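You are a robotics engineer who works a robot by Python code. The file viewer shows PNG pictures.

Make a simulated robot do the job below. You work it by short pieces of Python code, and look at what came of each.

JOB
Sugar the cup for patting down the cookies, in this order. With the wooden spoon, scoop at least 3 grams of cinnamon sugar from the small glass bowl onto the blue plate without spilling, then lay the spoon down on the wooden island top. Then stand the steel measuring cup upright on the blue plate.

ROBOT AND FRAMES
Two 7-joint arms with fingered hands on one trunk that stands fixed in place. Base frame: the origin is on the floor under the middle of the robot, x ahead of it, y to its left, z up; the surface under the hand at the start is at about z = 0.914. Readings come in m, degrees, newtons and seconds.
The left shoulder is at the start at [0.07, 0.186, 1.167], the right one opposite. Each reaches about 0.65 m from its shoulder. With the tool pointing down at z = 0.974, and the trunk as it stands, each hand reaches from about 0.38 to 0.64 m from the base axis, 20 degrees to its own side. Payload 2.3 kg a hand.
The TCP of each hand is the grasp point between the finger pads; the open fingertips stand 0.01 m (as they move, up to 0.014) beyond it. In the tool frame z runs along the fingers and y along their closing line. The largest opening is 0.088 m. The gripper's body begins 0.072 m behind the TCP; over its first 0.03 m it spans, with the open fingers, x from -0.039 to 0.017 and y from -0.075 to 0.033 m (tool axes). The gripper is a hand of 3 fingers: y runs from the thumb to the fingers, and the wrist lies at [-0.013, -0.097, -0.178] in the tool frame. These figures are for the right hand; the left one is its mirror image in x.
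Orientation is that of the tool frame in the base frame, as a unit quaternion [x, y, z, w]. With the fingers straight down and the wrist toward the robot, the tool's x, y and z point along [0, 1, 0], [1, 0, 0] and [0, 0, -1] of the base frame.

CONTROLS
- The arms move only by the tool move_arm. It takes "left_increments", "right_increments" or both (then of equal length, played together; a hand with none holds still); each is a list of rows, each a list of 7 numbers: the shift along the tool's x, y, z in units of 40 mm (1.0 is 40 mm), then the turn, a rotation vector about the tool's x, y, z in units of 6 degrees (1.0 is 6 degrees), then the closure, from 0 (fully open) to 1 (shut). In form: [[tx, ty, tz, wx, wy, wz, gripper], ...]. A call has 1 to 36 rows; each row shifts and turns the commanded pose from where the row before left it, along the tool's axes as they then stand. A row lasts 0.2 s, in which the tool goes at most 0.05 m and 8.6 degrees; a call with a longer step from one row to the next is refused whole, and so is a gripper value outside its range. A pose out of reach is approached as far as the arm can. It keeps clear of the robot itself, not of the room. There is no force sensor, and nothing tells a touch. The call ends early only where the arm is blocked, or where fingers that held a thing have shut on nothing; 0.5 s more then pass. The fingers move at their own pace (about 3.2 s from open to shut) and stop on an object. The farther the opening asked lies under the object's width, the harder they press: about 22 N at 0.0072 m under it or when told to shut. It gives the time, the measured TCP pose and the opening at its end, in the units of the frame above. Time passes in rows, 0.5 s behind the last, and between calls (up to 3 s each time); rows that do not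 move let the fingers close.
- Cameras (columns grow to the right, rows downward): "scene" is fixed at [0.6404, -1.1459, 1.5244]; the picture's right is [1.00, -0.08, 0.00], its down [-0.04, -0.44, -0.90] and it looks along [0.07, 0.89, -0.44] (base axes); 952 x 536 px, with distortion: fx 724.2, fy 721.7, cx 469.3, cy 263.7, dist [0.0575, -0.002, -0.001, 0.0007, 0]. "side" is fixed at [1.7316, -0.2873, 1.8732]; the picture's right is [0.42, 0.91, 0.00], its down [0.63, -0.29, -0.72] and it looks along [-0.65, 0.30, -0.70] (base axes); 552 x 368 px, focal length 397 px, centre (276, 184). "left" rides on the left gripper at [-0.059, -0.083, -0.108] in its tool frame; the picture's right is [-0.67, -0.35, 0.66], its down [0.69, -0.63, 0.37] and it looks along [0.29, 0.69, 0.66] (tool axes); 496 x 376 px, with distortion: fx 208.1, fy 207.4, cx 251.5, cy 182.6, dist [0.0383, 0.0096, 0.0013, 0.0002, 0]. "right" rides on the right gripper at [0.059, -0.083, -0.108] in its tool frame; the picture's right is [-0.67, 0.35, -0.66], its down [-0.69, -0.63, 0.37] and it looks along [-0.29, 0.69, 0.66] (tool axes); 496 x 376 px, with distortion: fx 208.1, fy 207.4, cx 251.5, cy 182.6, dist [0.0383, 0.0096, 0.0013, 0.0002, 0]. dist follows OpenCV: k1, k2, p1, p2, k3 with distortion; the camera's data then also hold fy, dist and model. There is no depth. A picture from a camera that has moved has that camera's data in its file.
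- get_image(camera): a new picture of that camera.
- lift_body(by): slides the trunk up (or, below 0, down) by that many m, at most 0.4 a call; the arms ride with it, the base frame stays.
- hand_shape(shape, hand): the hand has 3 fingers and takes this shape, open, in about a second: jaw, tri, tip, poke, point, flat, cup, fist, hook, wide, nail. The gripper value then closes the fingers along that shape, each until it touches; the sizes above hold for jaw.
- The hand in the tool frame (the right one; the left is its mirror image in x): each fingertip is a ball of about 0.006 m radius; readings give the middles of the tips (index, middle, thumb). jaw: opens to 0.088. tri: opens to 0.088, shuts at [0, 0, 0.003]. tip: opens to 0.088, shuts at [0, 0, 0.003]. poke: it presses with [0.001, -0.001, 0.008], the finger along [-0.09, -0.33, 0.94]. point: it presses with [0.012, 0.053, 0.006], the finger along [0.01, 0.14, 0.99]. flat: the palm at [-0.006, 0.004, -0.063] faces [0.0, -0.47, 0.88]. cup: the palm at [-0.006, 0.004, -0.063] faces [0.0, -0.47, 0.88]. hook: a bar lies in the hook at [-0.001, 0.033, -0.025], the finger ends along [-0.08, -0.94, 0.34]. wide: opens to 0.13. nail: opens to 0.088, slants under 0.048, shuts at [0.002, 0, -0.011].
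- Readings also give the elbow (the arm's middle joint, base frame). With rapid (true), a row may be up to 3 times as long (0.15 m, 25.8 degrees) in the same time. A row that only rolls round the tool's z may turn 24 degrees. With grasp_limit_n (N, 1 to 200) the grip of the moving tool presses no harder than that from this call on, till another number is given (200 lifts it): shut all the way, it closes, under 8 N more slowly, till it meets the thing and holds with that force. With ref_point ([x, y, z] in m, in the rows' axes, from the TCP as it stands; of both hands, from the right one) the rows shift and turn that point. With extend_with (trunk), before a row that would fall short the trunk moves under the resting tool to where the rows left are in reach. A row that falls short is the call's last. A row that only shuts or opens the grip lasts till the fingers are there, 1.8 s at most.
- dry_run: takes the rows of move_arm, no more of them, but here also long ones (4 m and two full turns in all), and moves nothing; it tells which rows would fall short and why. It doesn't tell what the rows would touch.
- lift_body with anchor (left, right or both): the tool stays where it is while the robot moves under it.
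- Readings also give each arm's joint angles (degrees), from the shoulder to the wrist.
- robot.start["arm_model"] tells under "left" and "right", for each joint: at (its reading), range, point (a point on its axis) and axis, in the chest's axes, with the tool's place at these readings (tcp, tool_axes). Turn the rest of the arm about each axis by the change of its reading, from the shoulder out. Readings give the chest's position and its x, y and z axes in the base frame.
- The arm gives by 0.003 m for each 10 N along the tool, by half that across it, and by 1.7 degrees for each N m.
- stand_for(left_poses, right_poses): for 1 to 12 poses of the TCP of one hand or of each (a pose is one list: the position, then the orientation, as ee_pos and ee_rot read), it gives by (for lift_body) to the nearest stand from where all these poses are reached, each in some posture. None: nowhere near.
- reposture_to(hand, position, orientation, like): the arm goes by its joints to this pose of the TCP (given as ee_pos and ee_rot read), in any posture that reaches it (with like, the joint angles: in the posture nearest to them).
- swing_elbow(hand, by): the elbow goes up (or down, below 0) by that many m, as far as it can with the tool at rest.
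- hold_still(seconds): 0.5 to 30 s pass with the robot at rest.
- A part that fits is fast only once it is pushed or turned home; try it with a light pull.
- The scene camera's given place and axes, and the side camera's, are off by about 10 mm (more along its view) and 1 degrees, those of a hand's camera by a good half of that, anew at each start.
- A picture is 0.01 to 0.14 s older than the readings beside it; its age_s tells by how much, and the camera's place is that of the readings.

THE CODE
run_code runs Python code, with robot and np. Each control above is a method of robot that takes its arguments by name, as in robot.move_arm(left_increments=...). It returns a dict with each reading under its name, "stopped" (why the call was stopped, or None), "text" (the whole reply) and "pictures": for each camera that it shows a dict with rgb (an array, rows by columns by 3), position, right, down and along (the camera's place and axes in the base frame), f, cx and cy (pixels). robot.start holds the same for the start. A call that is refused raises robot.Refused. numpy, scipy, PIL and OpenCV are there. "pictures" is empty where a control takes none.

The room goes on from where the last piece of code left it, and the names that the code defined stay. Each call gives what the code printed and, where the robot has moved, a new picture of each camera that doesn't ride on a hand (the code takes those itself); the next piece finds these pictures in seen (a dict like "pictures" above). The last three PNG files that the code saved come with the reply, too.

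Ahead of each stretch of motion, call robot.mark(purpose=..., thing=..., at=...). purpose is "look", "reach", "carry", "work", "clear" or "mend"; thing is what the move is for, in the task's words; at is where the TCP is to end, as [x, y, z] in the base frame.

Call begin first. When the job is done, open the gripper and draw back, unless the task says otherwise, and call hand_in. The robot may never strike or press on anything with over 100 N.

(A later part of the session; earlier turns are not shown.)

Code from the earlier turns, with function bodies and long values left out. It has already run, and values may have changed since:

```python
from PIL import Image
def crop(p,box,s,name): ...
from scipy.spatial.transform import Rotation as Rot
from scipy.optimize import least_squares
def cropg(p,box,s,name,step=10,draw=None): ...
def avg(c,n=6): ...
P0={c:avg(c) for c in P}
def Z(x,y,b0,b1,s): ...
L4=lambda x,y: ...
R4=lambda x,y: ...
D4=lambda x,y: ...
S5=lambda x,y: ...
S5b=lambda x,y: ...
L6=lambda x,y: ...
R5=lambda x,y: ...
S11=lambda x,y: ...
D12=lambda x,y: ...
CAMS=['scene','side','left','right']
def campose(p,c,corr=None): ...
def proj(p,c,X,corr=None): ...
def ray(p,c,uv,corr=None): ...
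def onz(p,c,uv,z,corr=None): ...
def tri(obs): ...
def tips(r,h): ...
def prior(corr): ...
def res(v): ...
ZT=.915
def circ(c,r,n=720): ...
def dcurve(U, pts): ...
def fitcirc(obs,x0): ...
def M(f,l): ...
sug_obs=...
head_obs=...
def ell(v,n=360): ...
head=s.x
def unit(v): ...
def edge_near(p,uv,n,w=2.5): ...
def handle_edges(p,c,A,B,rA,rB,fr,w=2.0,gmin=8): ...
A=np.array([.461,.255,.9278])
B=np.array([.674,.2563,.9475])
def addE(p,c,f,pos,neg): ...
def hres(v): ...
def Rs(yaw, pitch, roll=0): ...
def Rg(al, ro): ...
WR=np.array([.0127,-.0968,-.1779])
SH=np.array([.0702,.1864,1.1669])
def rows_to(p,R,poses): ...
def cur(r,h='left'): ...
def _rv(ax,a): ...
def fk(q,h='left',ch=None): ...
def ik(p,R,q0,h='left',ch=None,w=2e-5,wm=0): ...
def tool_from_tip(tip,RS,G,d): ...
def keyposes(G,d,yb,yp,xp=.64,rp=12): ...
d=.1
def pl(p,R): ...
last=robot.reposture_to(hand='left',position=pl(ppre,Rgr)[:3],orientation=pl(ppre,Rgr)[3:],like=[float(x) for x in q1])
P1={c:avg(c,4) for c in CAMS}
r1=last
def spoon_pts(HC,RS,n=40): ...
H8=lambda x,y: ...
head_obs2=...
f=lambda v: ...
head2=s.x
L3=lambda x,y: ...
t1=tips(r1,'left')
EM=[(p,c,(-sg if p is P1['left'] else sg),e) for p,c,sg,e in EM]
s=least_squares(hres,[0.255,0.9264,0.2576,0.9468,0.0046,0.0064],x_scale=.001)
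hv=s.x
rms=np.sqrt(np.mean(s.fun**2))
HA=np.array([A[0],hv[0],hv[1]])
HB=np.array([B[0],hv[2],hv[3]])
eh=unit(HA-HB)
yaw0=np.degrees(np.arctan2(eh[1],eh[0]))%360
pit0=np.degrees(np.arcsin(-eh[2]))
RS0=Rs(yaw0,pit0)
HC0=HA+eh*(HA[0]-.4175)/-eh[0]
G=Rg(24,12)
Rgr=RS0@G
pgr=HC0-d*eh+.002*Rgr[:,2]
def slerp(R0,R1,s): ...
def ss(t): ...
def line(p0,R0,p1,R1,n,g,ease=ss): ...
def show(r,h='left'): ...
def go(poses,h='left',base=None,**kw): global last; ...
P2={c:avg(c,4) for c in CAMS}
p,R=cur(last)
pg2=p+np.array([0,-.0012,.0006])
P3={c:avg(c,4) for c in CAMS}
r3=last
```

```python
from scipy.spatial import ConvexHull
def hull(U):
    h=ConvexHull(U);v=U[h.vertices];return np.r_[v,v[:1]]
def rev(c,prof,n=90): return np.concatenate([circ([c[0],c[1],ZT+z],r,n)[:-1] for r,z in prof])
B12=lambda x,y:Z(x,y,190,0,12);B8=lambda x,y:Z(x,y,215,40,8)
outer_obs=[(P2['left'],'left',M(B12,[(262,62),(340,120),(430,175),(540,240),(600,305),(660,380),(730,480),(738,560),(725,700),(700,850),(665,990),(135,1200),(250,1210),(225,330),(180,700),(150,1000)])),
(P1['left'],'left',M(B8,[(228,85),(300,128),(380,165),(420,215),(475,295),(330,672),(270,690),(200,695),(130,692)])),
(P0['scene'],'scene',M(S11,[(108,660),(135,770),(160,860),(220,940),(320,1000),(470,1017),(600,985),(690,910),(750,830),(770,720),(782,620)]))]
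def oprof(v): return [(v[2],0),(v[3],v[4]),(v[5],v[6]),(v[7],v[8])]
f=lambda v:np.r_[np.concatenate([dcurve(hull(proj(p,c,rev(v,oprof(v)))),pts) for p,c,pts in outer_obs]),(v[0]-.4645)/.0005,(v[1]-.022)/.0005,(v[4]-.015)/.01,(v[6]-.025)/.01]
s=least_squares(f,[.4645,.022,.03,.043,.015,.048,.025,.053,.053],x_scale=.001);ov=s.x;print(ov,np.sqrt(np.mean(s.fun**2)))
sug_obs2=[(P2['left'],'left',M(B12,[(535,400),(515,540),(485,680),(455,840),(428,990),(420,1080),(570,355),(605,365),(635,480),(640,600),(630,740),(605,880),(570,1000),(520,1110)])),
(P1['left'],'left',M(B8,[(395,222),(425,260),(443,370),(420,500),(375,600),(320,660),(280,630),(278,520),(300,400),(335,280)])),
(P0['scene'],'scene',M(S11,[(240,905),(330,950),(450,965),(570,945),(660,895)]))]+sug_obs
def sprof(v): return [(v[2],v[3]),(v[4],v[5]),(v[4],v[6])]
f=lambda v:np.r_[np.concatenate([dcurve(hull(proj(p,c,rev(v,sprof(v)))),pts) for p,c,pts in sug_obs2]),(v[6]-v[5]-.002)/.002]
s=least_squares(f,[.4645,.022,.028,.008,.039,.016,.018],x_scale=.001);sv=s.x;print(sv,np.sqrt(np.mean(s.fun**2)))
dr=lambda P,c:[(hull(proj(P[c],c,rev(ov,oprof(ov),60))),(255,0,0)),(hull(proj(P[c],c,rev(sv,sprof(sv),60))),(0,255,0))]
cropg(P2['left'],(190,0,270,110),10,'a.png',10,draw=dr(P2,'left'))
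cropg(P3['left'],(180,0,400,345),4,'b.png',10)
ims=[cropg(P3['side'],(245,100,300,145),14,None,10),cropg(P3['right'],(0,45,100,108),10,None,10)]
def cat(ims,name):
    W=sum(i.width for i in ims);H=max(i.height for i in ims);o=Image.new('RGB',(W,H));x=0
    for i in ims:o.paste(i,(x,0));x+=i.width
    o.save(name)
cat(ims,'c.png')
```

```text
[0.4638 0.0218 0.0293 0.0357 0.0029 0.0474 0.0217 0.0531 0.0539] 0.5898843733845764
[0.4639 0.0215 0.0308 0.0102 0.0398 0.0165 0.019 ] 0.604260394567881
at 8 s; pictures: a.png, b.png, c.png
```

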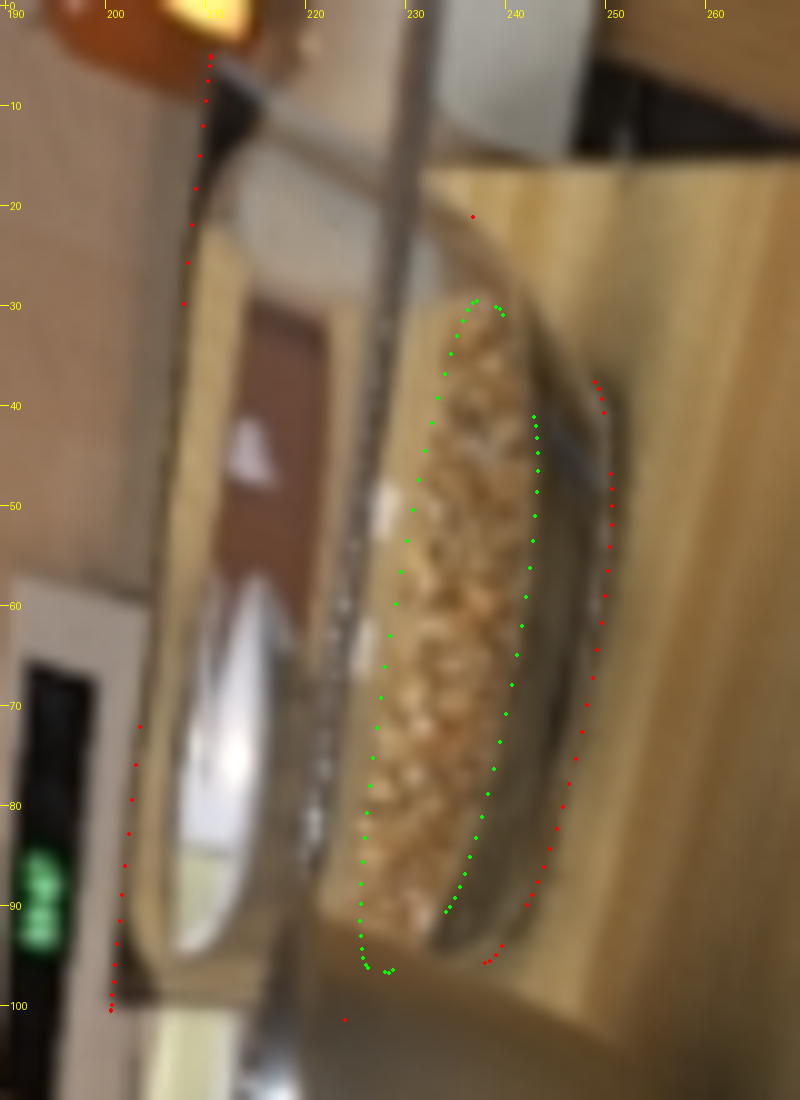

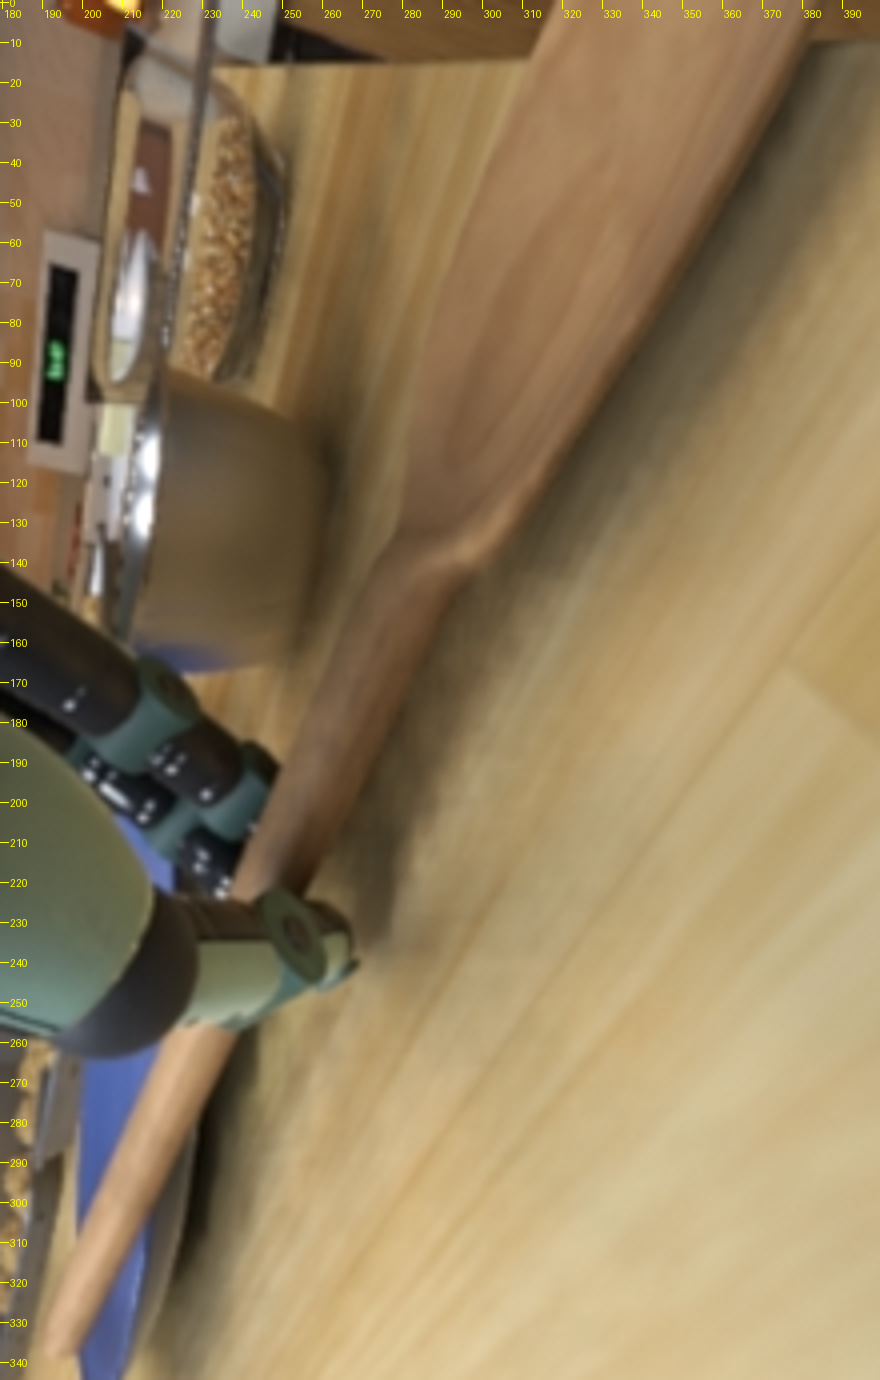

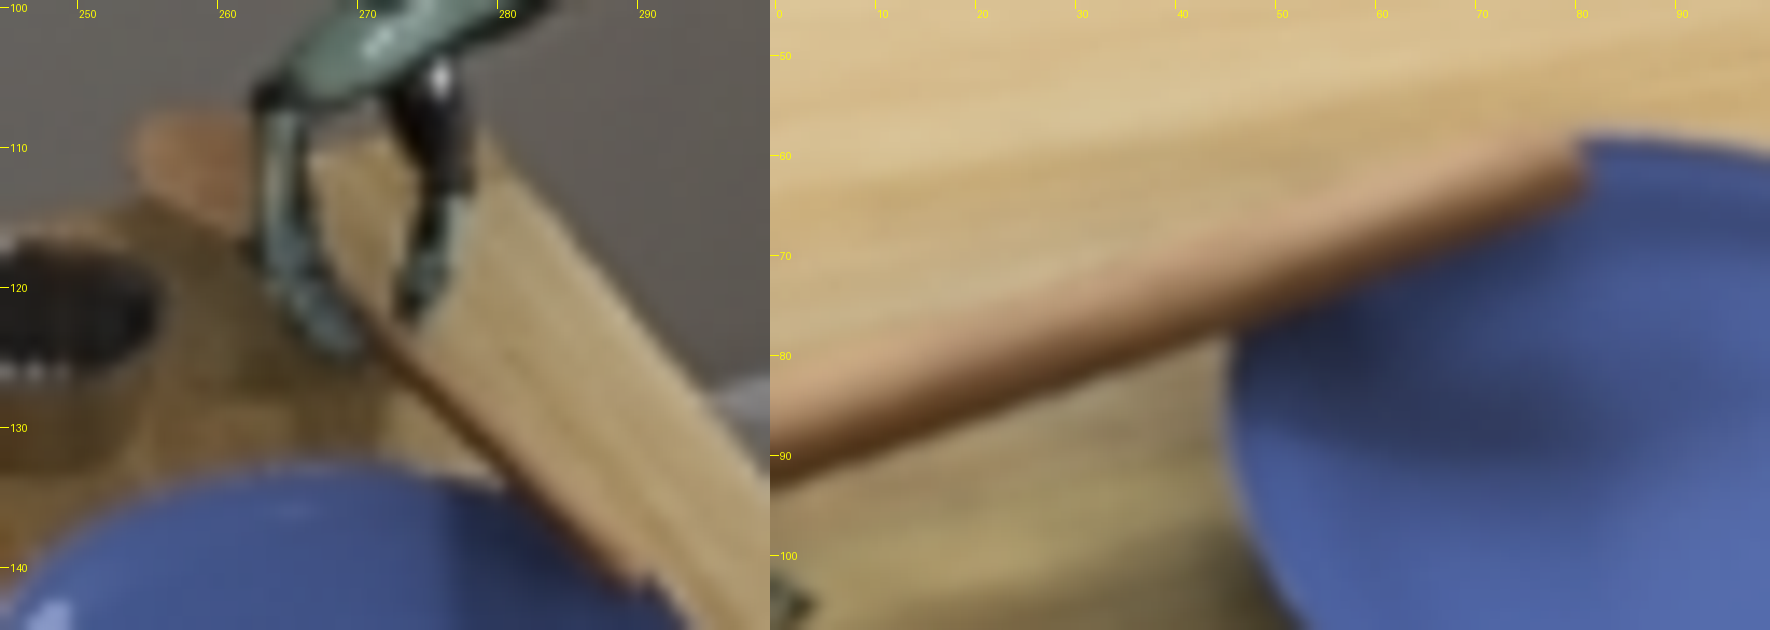

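```python
# rigid spoon model: origin on the handle axis under the head's middle, x to the tip, z up
def head_cloud(sh,n=72):
    a,b,egg,zt,sl,te,D=sh;t=np.linspace(0,2*np.pi,n,endpoint=False);out=[]
    for rho,dz in[(1,0),(1,-te)]+[(r,-te-(D-te)*(1-r*r)) for r in(.85,.7,.5,.25)]:
        x=a*rho*np.cos(t);y=b*rho*np.sin(t)*(1+egg*np.cos(t));out.append(np.c_[x,y,zt+sl*x+dz])
    return np.concatenate(out)
def spoon_res(HC,RS,sh,obs):
    r=[]
    for kind,p,c,pts in obs:
        if kind=='head': r.append(dcurve(hull(proj(p,c,HC+head_cloud(sh)@RS.T)),pts))
        elif kind=='top': r.append(dcurve(hull(proj(p,c,HC+head_cloud(sh)[:72]@RS.T)),pts))
        elif kind=='end': r.append((proj(p,c,HC-.2575*RS[:,0])[0]-pts[0])*.5)
        else:
            t,D=ray(p,c,pts)
            for dd in D:
                s=unit(np.cross(RS[:,0],dd));f,l=np.linalg.lstsq(np.c_[-RS[:,0],-dd],t-HC,rcond=None)[0]
                rad=.005+.0014*(f-.044)/.214
                r.append([(abs((t-HC)@s)-rad)/l*p['f']*1.1])
    return np.concatenate(r)
obs0=[('head',p,c,pts) if c!='scene' else ('top',p,c,pts) for p,c,pts in head_obs2]
obs0+=[('head',P2['left'],'left',M(L3,[(935,8),(905,92),(875,185),(851,270),(836,370),(900,431),(960,375),(1030,290),(1100,188),(1150,105),(1197,25)])),
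('handle',P2['left'],'left',M(L3,[(812,450),(775,520),(750,570),(715,650),(862,475),(825,545),(790,612),(750,685),(630,845),(680,842),(640,918)]))]
for p in(P0['left'],P0['right'],P0['scene'],P1['left']):
    l=[(c,e) for q,c,sg,e in EM if q is p];obs0.append(('handle',p,l[0][0],np.array([e for c,e in l])))
F4=lambda x,y:Z(x,y,180,0,4);S9=lambda x,y:Z(x,y,280,180,9);D14=lambda x,y:Z(x,y,245,100,14);R10=lambda x,y:Z(x-770,y,0,45,10)
obs3=[('head',P3['left'],'left',M(F4,[(553,5),(528,60),(490,150),(455,250),(428,340),(410,430),(402,500),(500,548),(560,460),(620,365),(690,255),(750,152),(810,45)])),
('handle',P3['left'],'left',M(F4,[(365,590),(320,680),(278,775),(240,870),(440,620),(395,720),(350,808),(315,880),(150,1075),(110,1170),(80,1245),(222,1070),(180,1150),(130,1250),(95,1320)])),
('top',P3['scene'],'scene',M(S9,[(106,510),(135,480),(200,453),(280,438),(360,434),(430,440),(140,528),(200,533),(290,527),(380,508),(445,485)])),
('handle',P3['scene'],'scene',M(S9,[(850,404),(1000,382),(1200,351),(1370,329),(850,443),(1000,425),(1100,413),(1250,396),(1380,379),(560,441)])),
('end',P3['scene'],'scene',M(S9,[(1403,351)])),('end',P3['right'],'right',M(R10,[(1578,163)])),
('handle',P3['right'],'right',M(R10,[(800,485),(950,432),(1100,379),(1220,335),(1400,272),(1560,213),(900,348),(1200,245),(1450,158)])),
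('head',P3['side'],'side',M(D14,[(130,150),(150,120),(200,111),(150,198),(210,230)]))]
def pose6(v): return v[:3],Rs(*v[3:6])
def f(v):
    sh=v[12:]
    return np.r_[spoon_res(*pose6(v),sh,obs0),spoon_res(*pose6(v[6:]),sh,obs3),(sh[5]-.002)/.002,(sh[6]-sh[3]-.007)/.0005]
x0=np.r_[HC0,yaw0,pit0,6,HC0,183,6,-8,.043,.0245,.046,.004,.03,.002,.011]
s=least_squares(f,x0,x_scale=[.001]*3+[1]*3+[.001]*3+[1]*3+[.001,.001,.05,.001,.02,.001,.001],loss='soft_l1',diff_step=1e-5);print(s.x,np.sqrt(np.mean(s.fun**2)))
SHP=s.x[12:];fit03=s.x.copy()
HC3,RS3=pose6(s.x[6:]);p,R=cur(r3)
hc_t=R.T@(HC3-p);RS_t=R.T@RS3;print(hc_t,RS_t,'wrist in spoon',RS_t.T@(WR-hc_t))
```

```text
[  0.418    0.2556   0.9233 180.2182   5.3779   7.255    0.4184   0.2516   0.9228 182.9797   5.4889   0.7063   0.0433   0.0242   0.0787   0.0025   0.0291
   0.0008   0.0094] 0.5812552580953854
[-0.0912  0.0032 -0.0422] [[-0.9169 -0.0422  0.3969]
 [ 0.0423  0.9785  0.2017]
 [-0.3969  0.2017 -0.8954]] wrist in spoon [-0.0456 -0.1297  0.1426]
at 8 s; pictures: none, as the robot has not moved
```

```python
import shutil,os
print(shutil.which('gcc'),shutil.which('cc'),os.cpu_count())
BC=np.array([.464,.0218,ZT])
BPOLY=np.array([(-.001,.0095),(.030,.0095),(.0435,.0225),(.0495,.054),(.0531,.054),(.0474,.0217),(.034,0),(-.001,0)])
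def sd_poly(Q,poly):
    A_=poly;B_=np.roll(poly,-1,0);D=B_-A_
    t=np.clip(((Q[:,None]-A_)*D).sum(2)/(D*D).sum(1),0,1);dd=np.linalg.norm(A_+D*t[...,None]-Q[:,None],axis=2)[:,:-1].min(1)
    c=((A_[:,1]>Q[:,None,1])!=(B_[:,1]>Q[:,None,1]))&(Q[:,None,0]<A_[:,0]+D[:,0]*(Q[:,None,1]-A_[:,1])/(D[:,1]+1e-15))
    return np.where(c.sum(1)%2==1,-dd,dd)
HCL=head_cloud(SHP);hx=np.linspace(.042,.13,45);HND=np.c_[-hx,0*hx,0*hx];HR=.005+.0014*(hx-.044)/.214
TIPL=np.array([SHP[0],0,SHP[3]+SHP[4]*SHP[0]]);print(TIPL)
def clear(HC,RS,bc=None):
    bc=BC if bc is None else bc
    X=HC+np.r_[HCL,HND]@RS.T-bc;Q=np.c_[np.hypot(X[:,0],X[:,1]),X[:,2]];sd=sd_poly(Q,BPOLY);sd[len(HCL):]-=HR
    front=np.r_[HCL[:,0]>.02,np.zeros(len(HND),bool)]
    return sd[front].min(),sd[~front].min()
def sp(yaw,u,z,pitch,v=0,roll=0,bc=None):
    bc=BC if bc is None else bc
    R0=Rs(yaw,0);RS=Rs(yaw,pitch,roll);tip=bc+R0@np.array([u,v,z])/1e3
    return tip-RS@TIPL,RS
for u,z in[(-25,20),(-25,12),(-20,20),(-20,12),(-15,20),(-15,12),(-10,12),(0,11.5),(10,11.5),(20,11.5),(28,11.5),(32,13.5),(36,17),(41,22.5),(43,30),(44.5,40),(46,50),(45,58)]:
    for pit in np.arange(0,90,.5):
        a,b=clear(*sp(250,u,z,pit))
        if b>.0025 and all(clear(*sp(250,u,z,pit+k))[1]>.0025 for k in(3,8,15,25)): break
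    print(u,z,pit,round(a*1e3,1),round(b*1e3,1))
```

```text
None None 2
[0.0433 0.     0.0037]
-25 20 72.5 6.9 2.8
-25 12 0.0 -3.8 10.6
-20 20 66.0 9.3 2.6
-20 12 70.0 2.2 2.8
-15 20 60.5 10.1 2.8
-15 12 64.5 2.1 2.6
-10 12 59.5 2.1 2.9
0 11.5 51.0 1.5 2.5
10 11.5 43.5 1.4 2.7
20 11.5 38.5 1.3 2.7
28 11.5 36.5 1.3 3.2
32 13.5 33.5 1.3 2.5
36 17 30.5 1.0 2.8
41 22.5 26.0 1.4 2.6
43 30 21.5 1.9 2.8
44.5 40 15.5 2.3 2.9
46 50 9.5 2.7 3.0
45 58 4.5 5.6 2.7
at 8 s; pictures: none, as the robot has not moved
```

```python
from scipy.interpolate import PchipInterpolator,CubicSpline
def tool_of(HC,RS):
    R=RS@RS_t.T;return HC-R@hc_t,R
def spoon_of(r):
    p,R=cur(r);return p+R@hc_t,R@RS_t
def vec(HC,RS):
    e=Rot.from_matrix(RS).as_euler('ZYX',degrees=True);e[0]%=360;return np.r_[HC+RS@TIPL,e]   # tip + angles
def unvec(v):
    RS=Rs(*v[3:6]);return v[:3]-RS@TIPL,RS
def spath(V,T,g=1.):
    V=np.array(V);T=np.array(T,float)
    f=PchipInterpolator(np.r_[T[0]-1,T,T[-1]+1],np.r_[V[:1],V,V[-1:]])
    vs=[f(t) for t in np.arange(T[0]+1,T[-1]+.1)]
    return [(*tool_of(*unvec(v)),g) for v in vs],vs
def steps(poses,h='left'):
    r=np.array(rows_to(*cur(last,h),poses));return np.round(np.linalg.norm(r[:,:3],axis=1)*40,1),np.round(np.linalg.norm(r[:,3:6],axis=1)*6,1)
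v0=vec(*spoon_of(last))
V=[v0,v0+[0,-.003,.04,1,0,0],vec(np.array([.43,.195,1.0]),Rs(208,14)),vec(np.array([.46,.105,1.013]),Rs(237,36)),vec(*sp(250,-10,60,60))]
poses,vs=spath(V,[0,4,9,14,20]);print(steps(poses));print([round(np.linalg.norm(p+R@WR-SH),3) for p,R,g in poses])
robot.mark(purpose='carry',thing='wooden spoon',at=[float(x) for x in poses[-1][0]])
go(poses)
P4={c:avg(c,4) for c in CAMS};r4=last
def ov_spoon(P,c,r,HR_=None):
    HC,RS=HR_ or spoon_of(r)
    return [(proj(P[c],c,HC+HCL[:72:2]@RS.T),(255,0,0)),(proj(P[c],c,HC-np.linspace(.043,.2575,16)[:,None]*RS[:,0]),(0,255,0))]
cropg(P4['left'],(0,0,496,376),3,'a.png',20,draw=ov_spoon(P4,'left',r4))
cropg(P4['right'],(0,60,220,330),5,'b.png',20,draw=ov_spoon(P4,'right',r4))
cat([cropg(P4['scene'],(270,80,380,305),5,None,20,draw=ov_spoon(P4,'scene',r4)),cropg(P4['side'],(175,50,275,145),10,None,10,draw=ov_spoon(P4,'side',r4))],'c.png')
```

```text
(array([ 4.8, 11.3, 13.3, 10.6,  9.4, 11.7, 12.4, 11.7,  9.9, 11.3, 15.9, 18.9, 19.7, 17.1, 15.4, 16.6, 16.3, 14.3, 10.1,  3.8]), array([0.1, 0.2, 0.3, 0.4, 2. , 4.5, 6.1, 6.7, 6.3, 6.7, 7.9, 8.2, 7.6, 6.2, 5.7, 6.1, 5.8, 5. , 3.5, 1.3]))
[np.float64(0.433), np.float64(0.43), np.float64(0.427), np.float64(0.424), np.float64(0.416), np.float64(0.401), np.float64(0.38), np.float64(0.356), np.float64(0.333), np.float64(0.311), np.float64(0.287), np.float64(0.269), np.float64(0.261), np.float64(0.261), np.float64(0.264), np.float64(0.273), np.float64(0.285), np.float64(0.298), np.float64(0.308), np.float64(0.312)]
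stopped None t 13.0 [0.4925, 0.1002, 1.0972] [0.637, 0.385, 0.594, -0.306] gap 0.0012 [[-0.0056, 0.0, 0.0018], [0.0102, 0.005, 0.0029], [0.0035, 0.0001, -0.0019]] [113.6, 1.1, 53.9, 104.1, 33.7, 104.2, -133.0] [0.0061, 0.0012, 1.1679]
err mm [-2.6549 -2.8673  0.7316] deg [ 0.1164 -0.1906 -0.202 ]
at 13 s; pictures: scene, side, a.png, b.png, c.png
```

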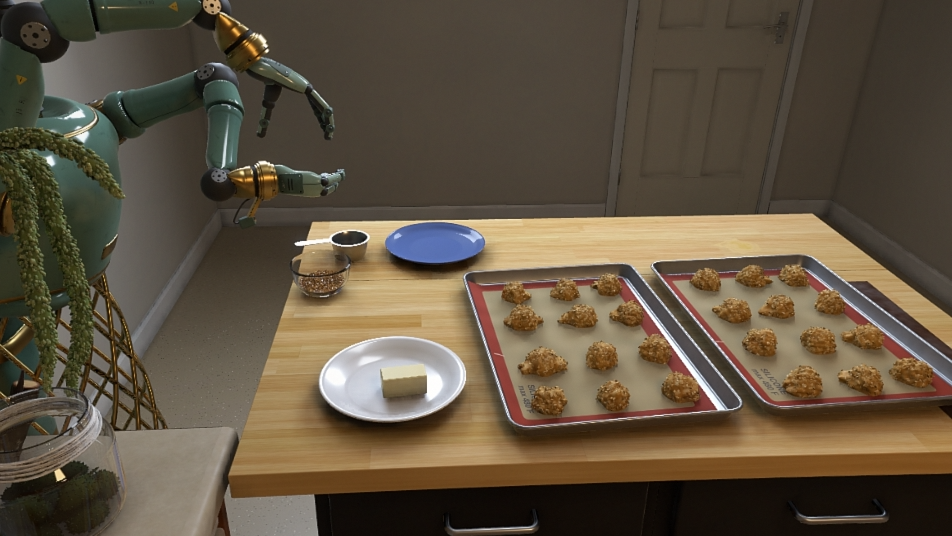

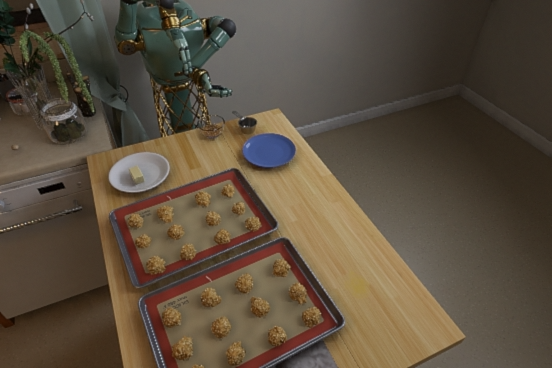

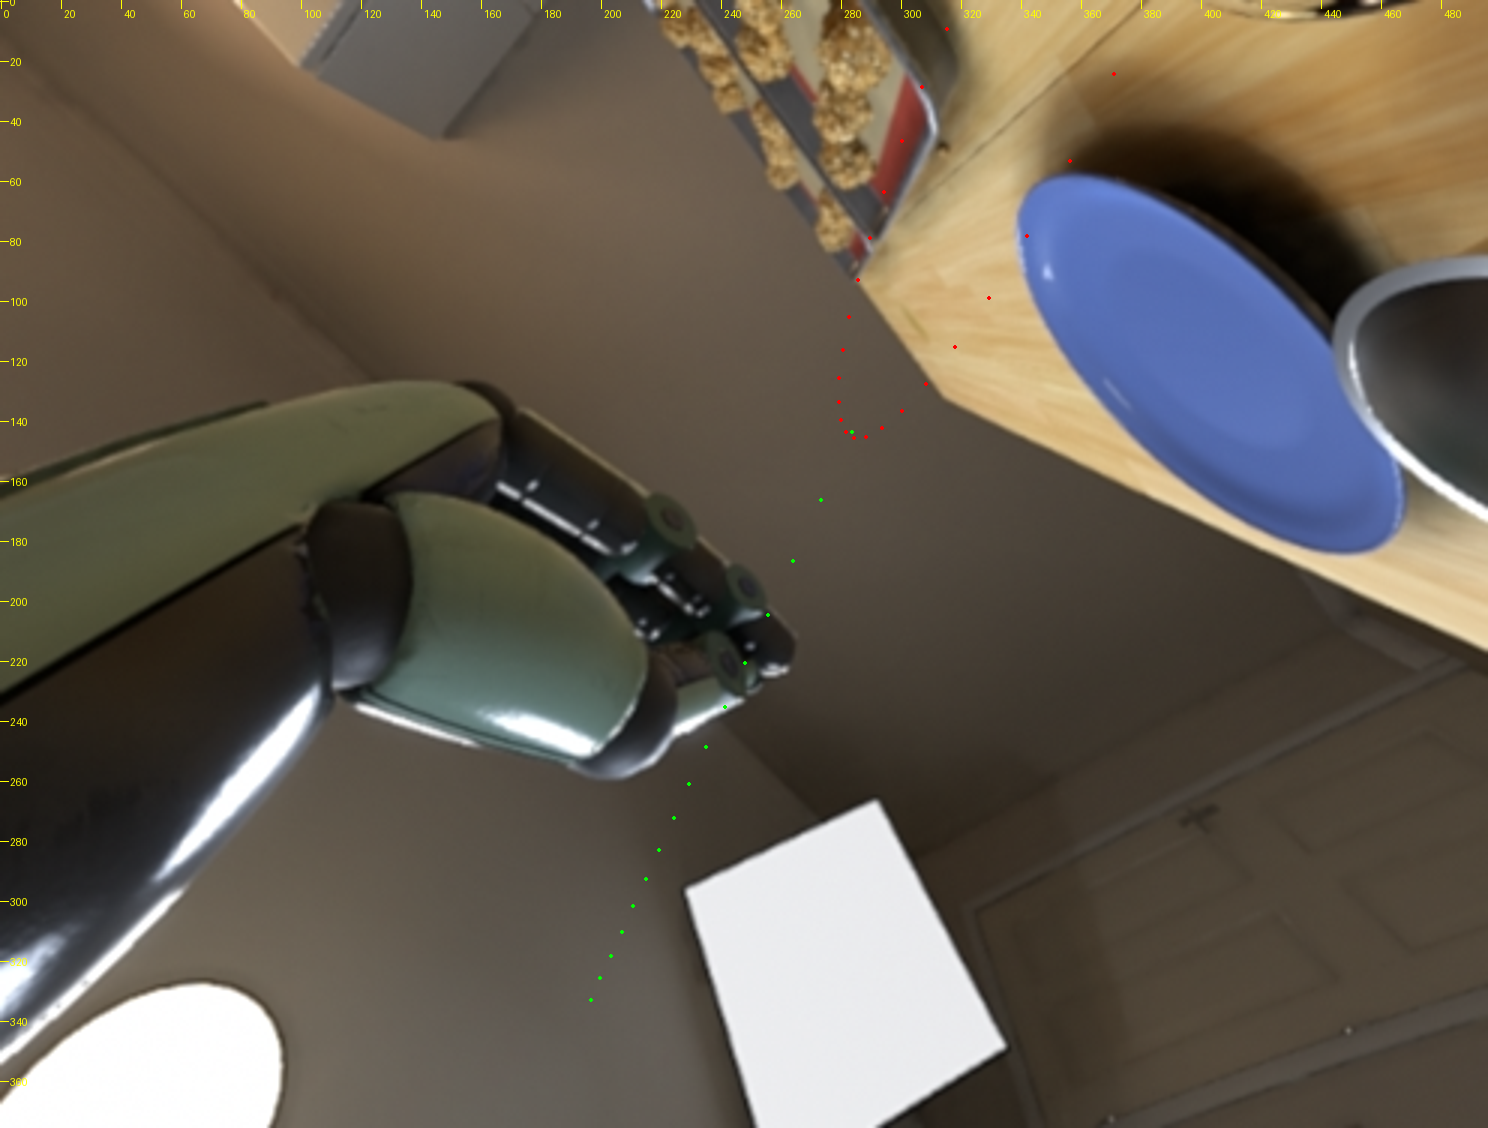

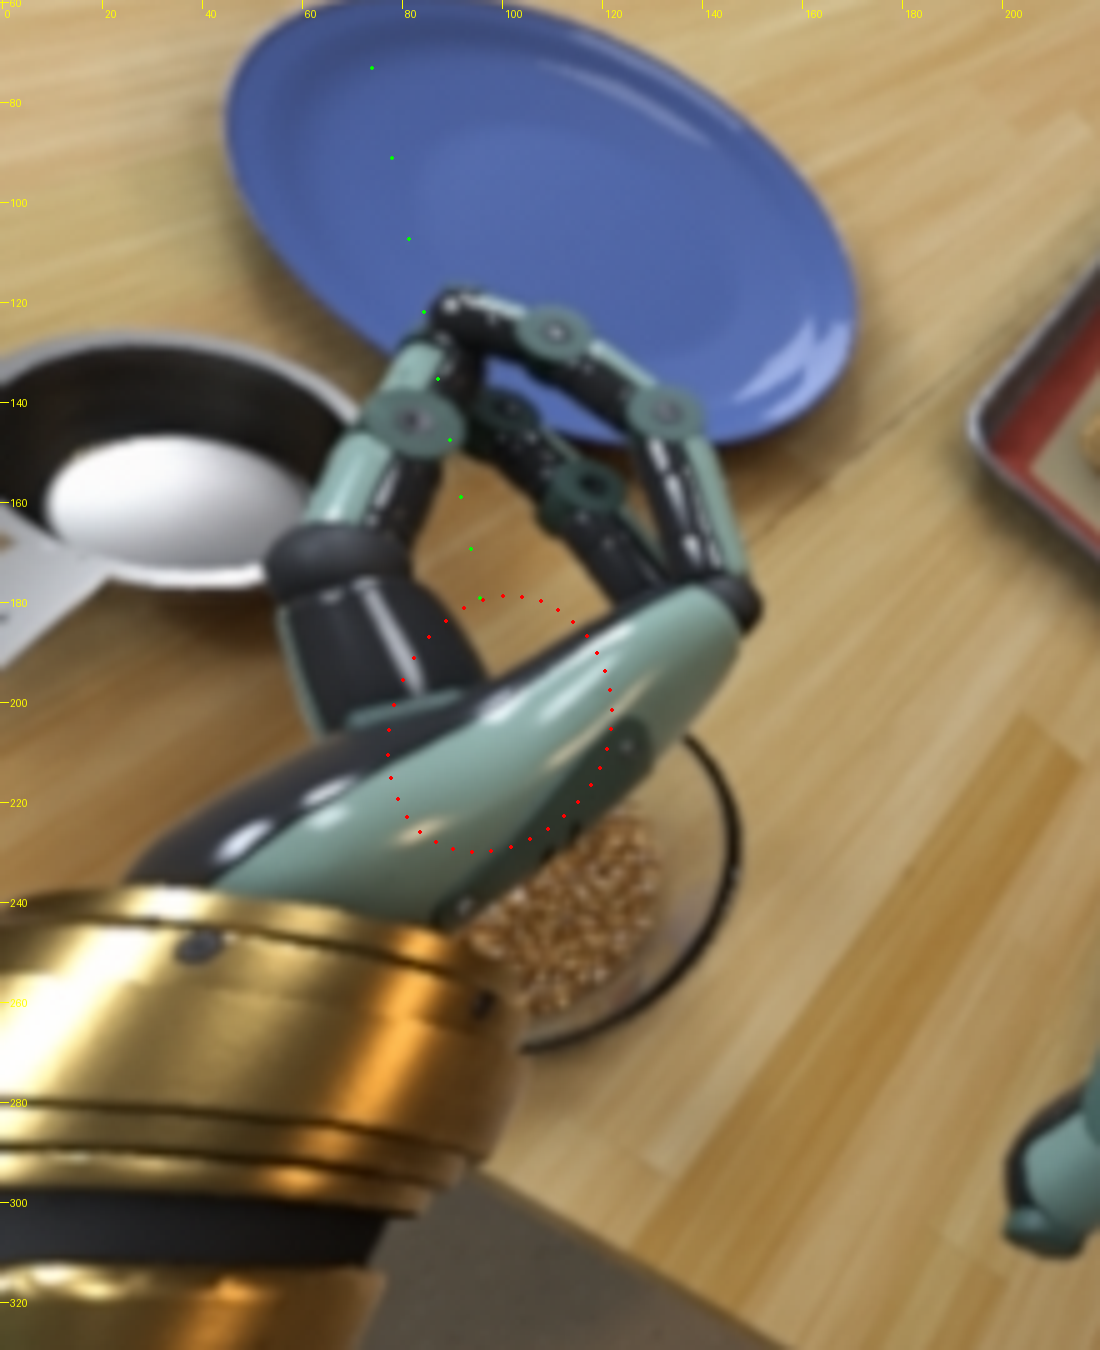

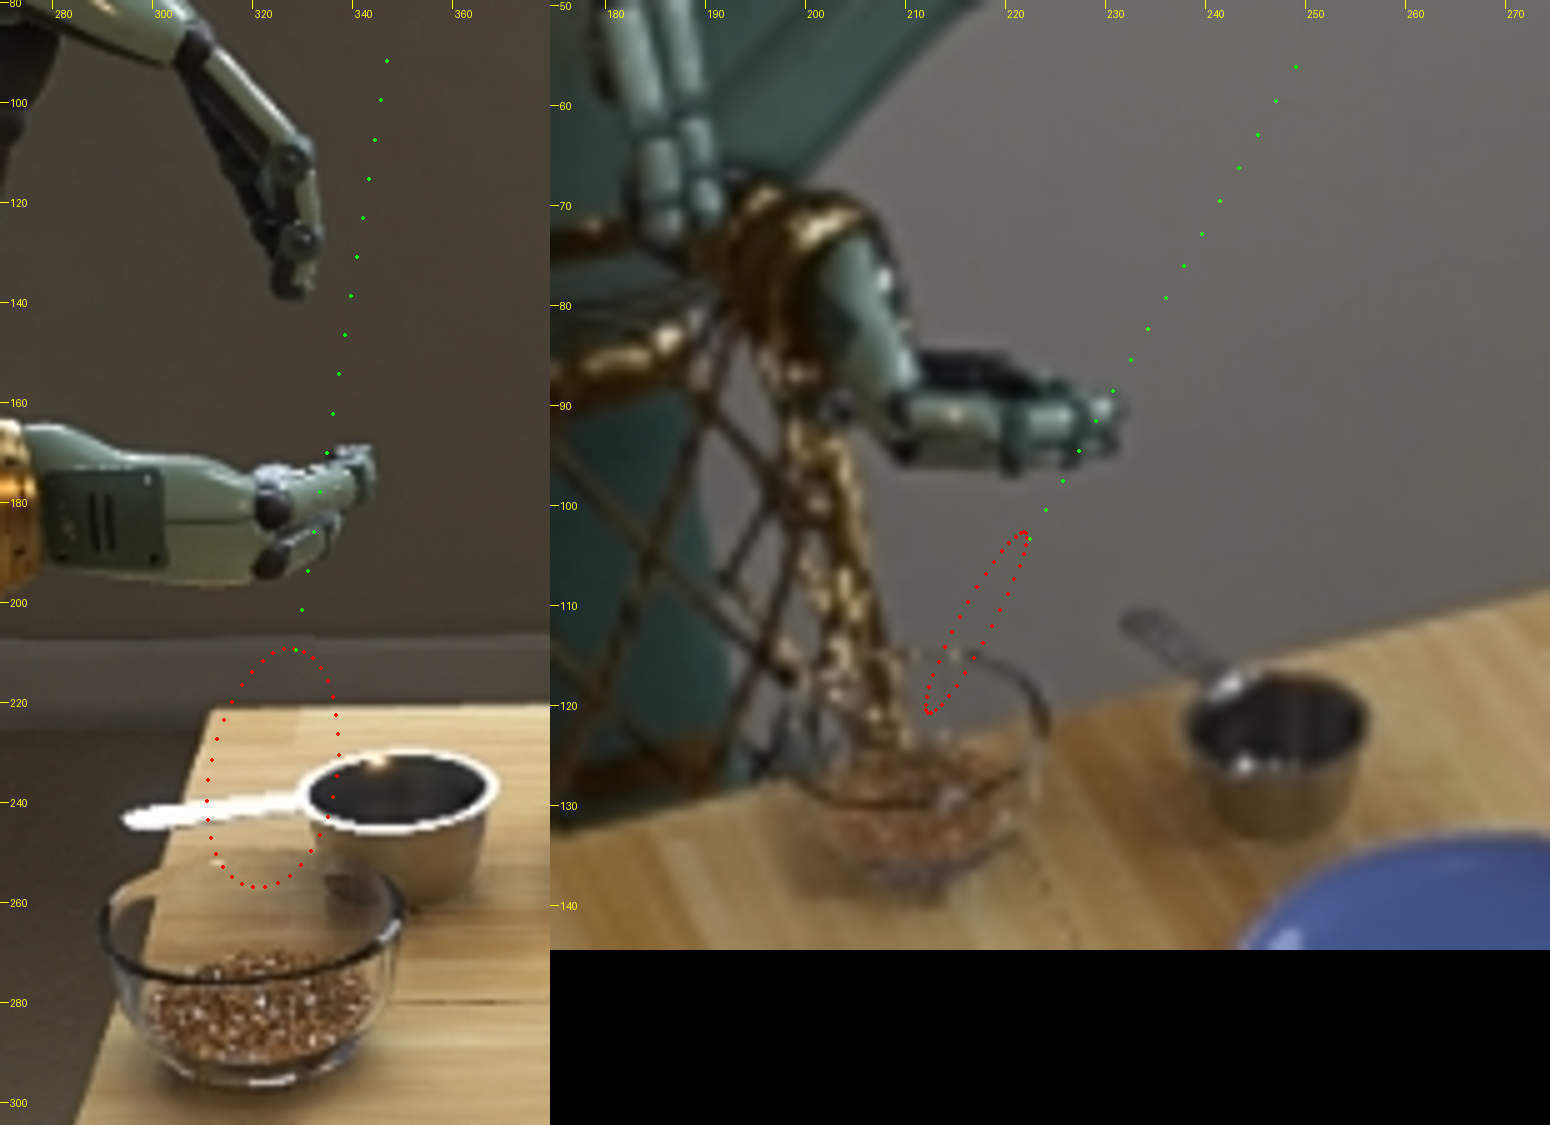

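```python
print(last['text'])
ims=[]
for c in('scene','side'):
    a=P4[c]['rgb'].astype(float);b=P0[c]['rgb'].astype(float)
    ims.append(Image.fromarray(np.clip(np.abs(a-b)*5,0,255).astype(np.uint8)))
cat(ims,'a.png')
def bright(p,g=.6): return (255*(p['rgb']/255.)**g).astype(np.uint8)
cropg(bright(P4['scene']),(0,150,400,536),3,'b.png',20)
cat([cropg(bright(P4['side']),(120,0,400,220),4,None,20),cropg(bright(P4['right']),(0,0,400,376),2,None,20)],'c.png')
```

```text
t: 13.0
left_ee_pos: [0.4925, 0.1002, 1.0972]
left_ee_rot: [0.637, 0.385, 0.594, -0.306]
left_finger_gap: 0.0012
left_shape: jaw
left_fingertips: [[-0.0056, 0.0, 0.0018], [0.0102, 0.005, 0.0029], [0.0035, 0.0001, -0.0019]]
left_joint angles: [113.6, 1.1, 53.9, 104.1, 33.7, 104.2, -133.0]
left_elbow: [0.2855, 0.1724, 1.2451]
right_ee_pos: [0.4538, -0.04, 1.2192]
right_ee_rot: [0.707, 0.707, 0.0, -0.001]
right_finger_gap: 0.0877
right_shape: jaw
right_fingertips: [[0.0048, 0.0494, 0.0015], [-0.0091, 0.05, 0.0028], [-0.0002, -0.0489, 0.0006]]
right_joint angles: [162.9, -10.4, 21.2, 70.1, -13.6, -56.5, 28.3]
right_elbow: [0.1574, -0.1387, 1.3744]
left joints allow a turn about the tool's z of: [40.0, -50.0]
trunk travel left (down, up): [-0.725, 0.115]
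chest position: [0.0061, 0.0012, 1.1679]
chest axes: [[1.0, 0.0, -0.0049], [0.0, 1.0, -0.0001], [0.0049, 0.0001, 1.0]]
at 13 s; pictures: a.png, b.png, c.png
```

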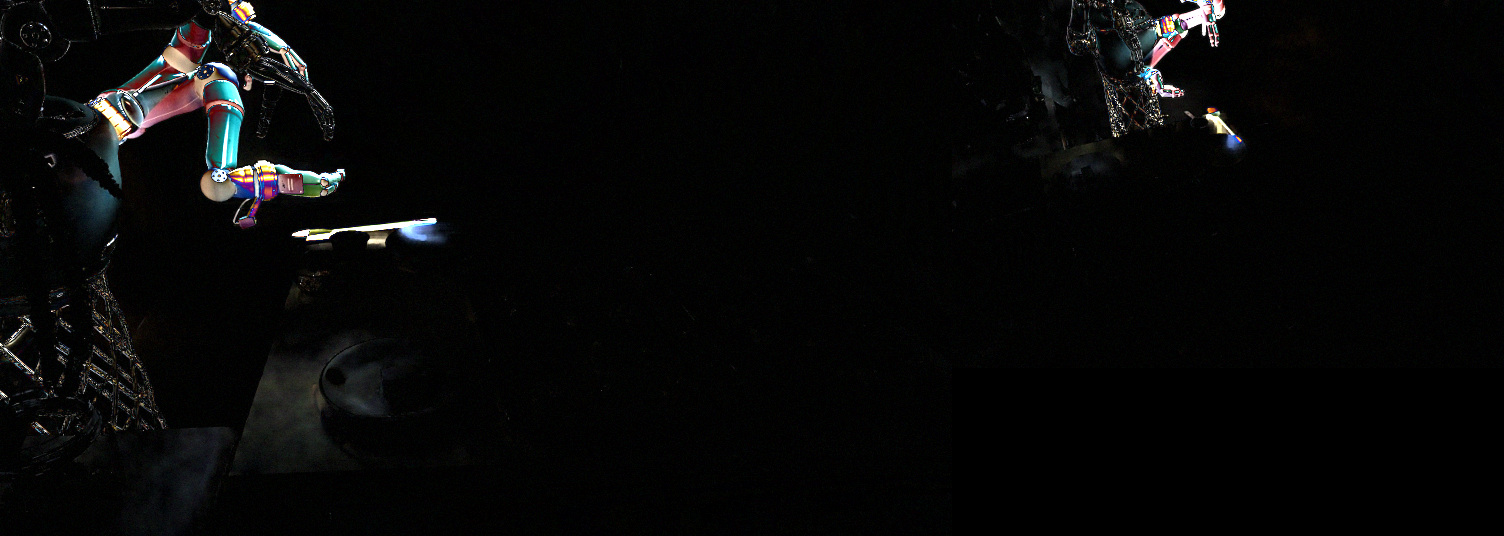

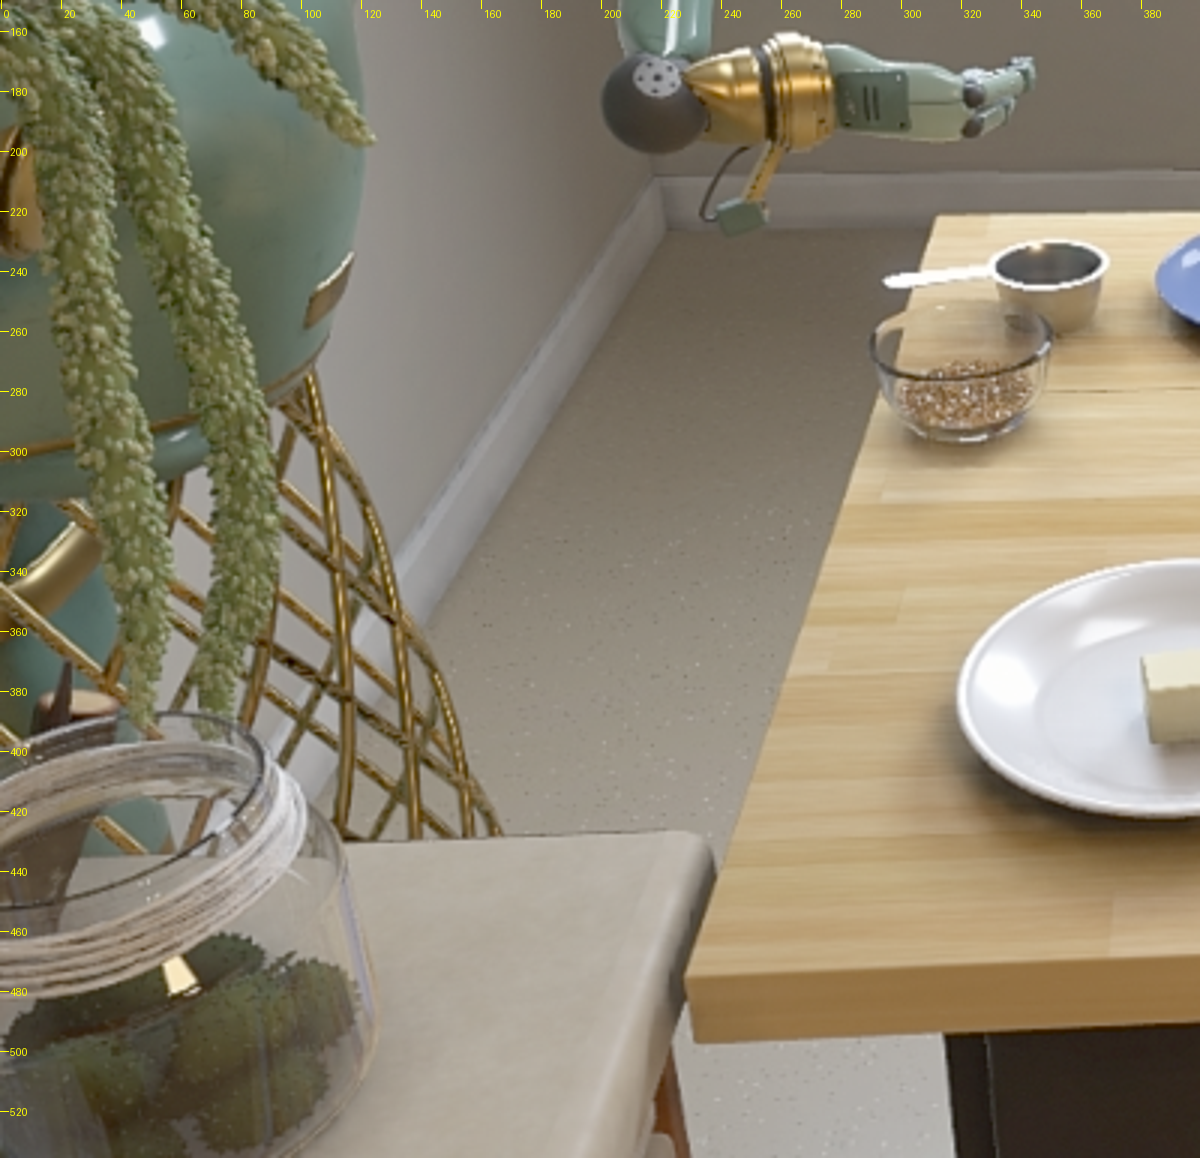

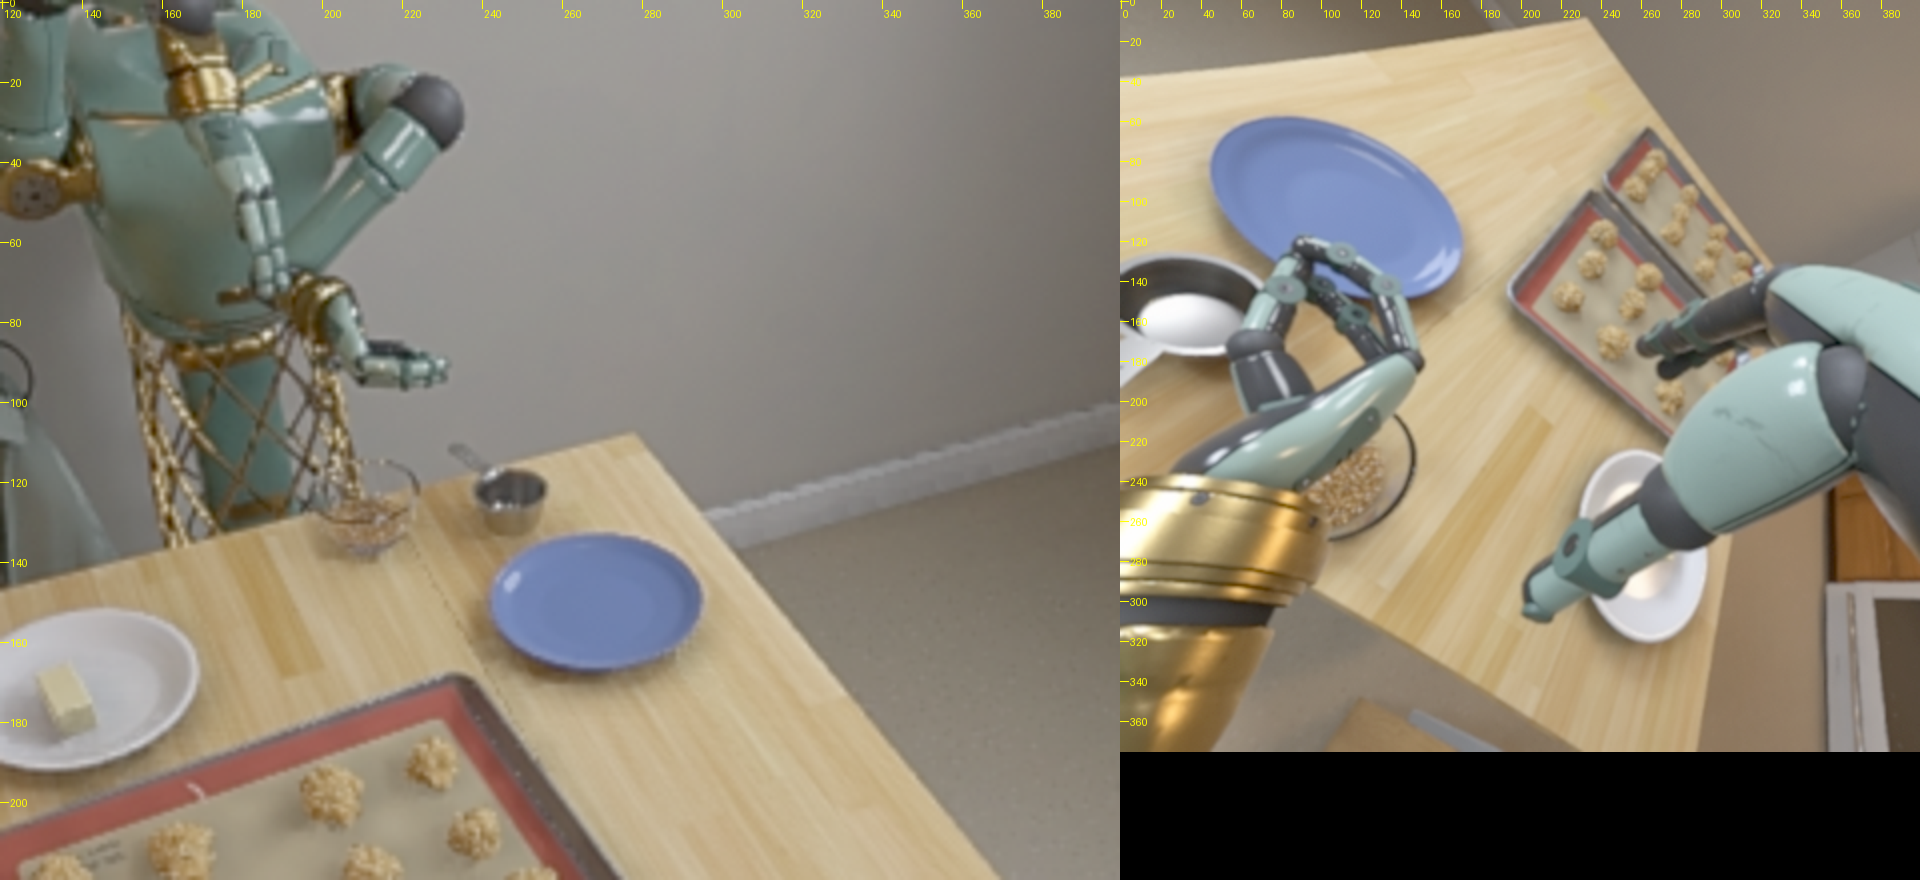

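```python
for uv in[(235,430),(120,431),(212,535)]: print('counter',onz(P4['scene'],'scene',uv,.91))
for uv in[(118,147),(100,100),(0,168)]: print('counter side',onz(P4['side'],'side',uv,.91))
print('cabinet foot',onz(P0['left'],'left',L4(1033,977),0),'wall',onz(P4['scene'],'scene',(221,226),0),onz(P4['side'],'side',(305,136),0))
def Rt(yaw,tilt=0,side=0):
    # yaw: heading of tool y; tilt>0 leans the fingers forward along that heading; side: turn about tool y
    return Rot.from_euler('Z',yaw,degrees=True).as_matrix()@Rot.from_euler('Y',-tilt,degrees=True).as_matrix()@np.array([[0,1,0],[1,0,0],[0,0,-1.]]).T@Rot.from_euler('Y',side,degrees=True).as_matrix()
def track(poses,h='left',q=None,ch=None,every=1):
    q=np.array(last[h+'_joint angles']) if q is None else q
    for i,(p,R,g) in enumerate(poses):
        q,e=ik(p,R,q,h,ch=ch,w=1e-4,wm=5e-4)
        if i%every==0 or i==len(poses)-1: print(i,np.round(q),round(e,4),p,'elbow',fk(q,h,ch)[2][3],'wrist',fk(q,h,ch)[2][5])
    return q
Rl=Rt(-75,-15);pL=np.array([.34,.30,1.03]);print(Rl@np.array([.29,.69,.66]),pL+Rl@np.array([-.059,-.083,-.108]))
p,R=cur(last)
poses=line(p,R,pL,Rl,20,.6);print(steps(poses));track(poses,every=2)
print(robot.dry_run(left_increments=rows_to(p,R,poses))['text'])
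```

```text
counter [[ 0.3947 -0.3603  0.91  ]]
counter [[ 0.2479 -0.352   0.91  ]]
counter [[ 0.4098 -0.5381  0.91  ]]
counter side [[ 0.3957 -0.3349  0.91  ]]
counter side [[ 0.0228 -0.356   0.91  ]]
counter side [[ 0.3455 -0.7422  0.91  ]]
cabinet foot [[0.4907 0.0778 0.    ]] wall [[-0.4135  2.4959  0.    ]] [[-0.4139  0.9555  0.    ]]
[ 0.4084 -0.4037 -0.8161] [0.2695 0.3352 1.1558]
(array([ 1.9,  5.4,  8.5, 11.3, 13.6, 15.5, 17.1, 18.3, 19.1, 19.4, 19.4, 19.1, 18.3, 17.1, 15.5, 13.6, 11.3,  8.5,  5.4,  1.9]), array([0.7, 1.9, 3. , 3.9, 4.7, 5.4, 5.9, 6.3, 6.6, 6.7, 6.7, 6.6, 6.3, 5.9, 5.4, 4.7, 3.9, 3. , 1.9, 0.7]))
0 [ 114.    2.   54.  103.   34.  102. -134.] 0.0 [0.4914 0.1016 1.0967] elbow [0.2857 0.1744 1.2464] wrist [0.316  0.0034 1.1241]
2 [ 116.    7.   55.  110.   35.  100. -134.] 0.0 [0.4832 0.1123 1.0931] elbow [0.2825 0.1943 1.255 ] wrist [0.308  0.0198 1.1365]
4 [ 119.   16.   57.  119.   39.   94. -136.] 0.0 [0.4687 0.1314 1.0867] elbow [0.2726 0.2316 1.2663] wrist [0.2968 0.0504 1.158 ]
6 [ 124.   30.   59.  127.   44.   85. -142.] 0.0001 [0.4495 0.1565 1.0783] elbow [0.2505 0.2821 1.2727] wrist [0.2883 0.0929 1.1838]
8 [ 128.   45.   59.  131.   55.   73. -155.] 0.0001 [0.4276 0.1852 1.0686] elbow [0.2147 0.3351 1.2663] wrist [0.2866 0.1438 1.2085]
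10 [ 150.   50.   36.  130.   74.   51. -171.] 0.0015 [0.4049 0.215  1.0586] elbow [0.1652 0.354  1.2925] wrist [0.292 0.197 1.226]
12 [ 162.   -3.  -19.  123.   61.  -28. -140.] 0.0007 [0.383  0.2437 1.0489] elbow [0.1616 0.1835 1.3779] wrist [0.3044 0.2506 1.2356]
14 [ 156.    0.  -29.  113.   49.  -45. -135.] 0.0001 [0.3638 0.2688 1.0405] elbow [0.1828 0.1983 1.3671] wrist [0.3194 0.2955 1.2366]
16 [ 150.    5.  -33.  105.   42.  -56. -132.] 0.0001 [0.3493 0.2879 1.0341] elbow [0.1992 0.217  1.3549] wrist [0.3317 0.3287 1.232 ]
18 [ 147.    7.  -35.  100.   39.  -62. -131.] 0.0 [0.3411 0.2986 1.0305] elbow [0.2081 0.2286 1.3461] wrist [0.339  0.3467 1.2276]
19 [ 147.    8.  -35.   99.   38.  -63. -131.] 0.0 [0.34 0.3  1.03] elbow [0.2092 0.2303 1.3448] wrist [0.34   0.3492 1.2269]
left hand would fall short: row 12 (row 12: joint 7 at its end (1 is at the shoulder); short by 0.014 m and 5.0 degrees; another posture of the arm reaches the last pose; with extend_with the robot looks for a place from which the rows are in reach)
left fingertips at the last pose, as now bent (base frame): [[0.333, 0.3, 1.029], [0.35, 0.3, 1.027], [0.342, 0.302, 1.033]]
at 13 s; pictures: scene, side
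```

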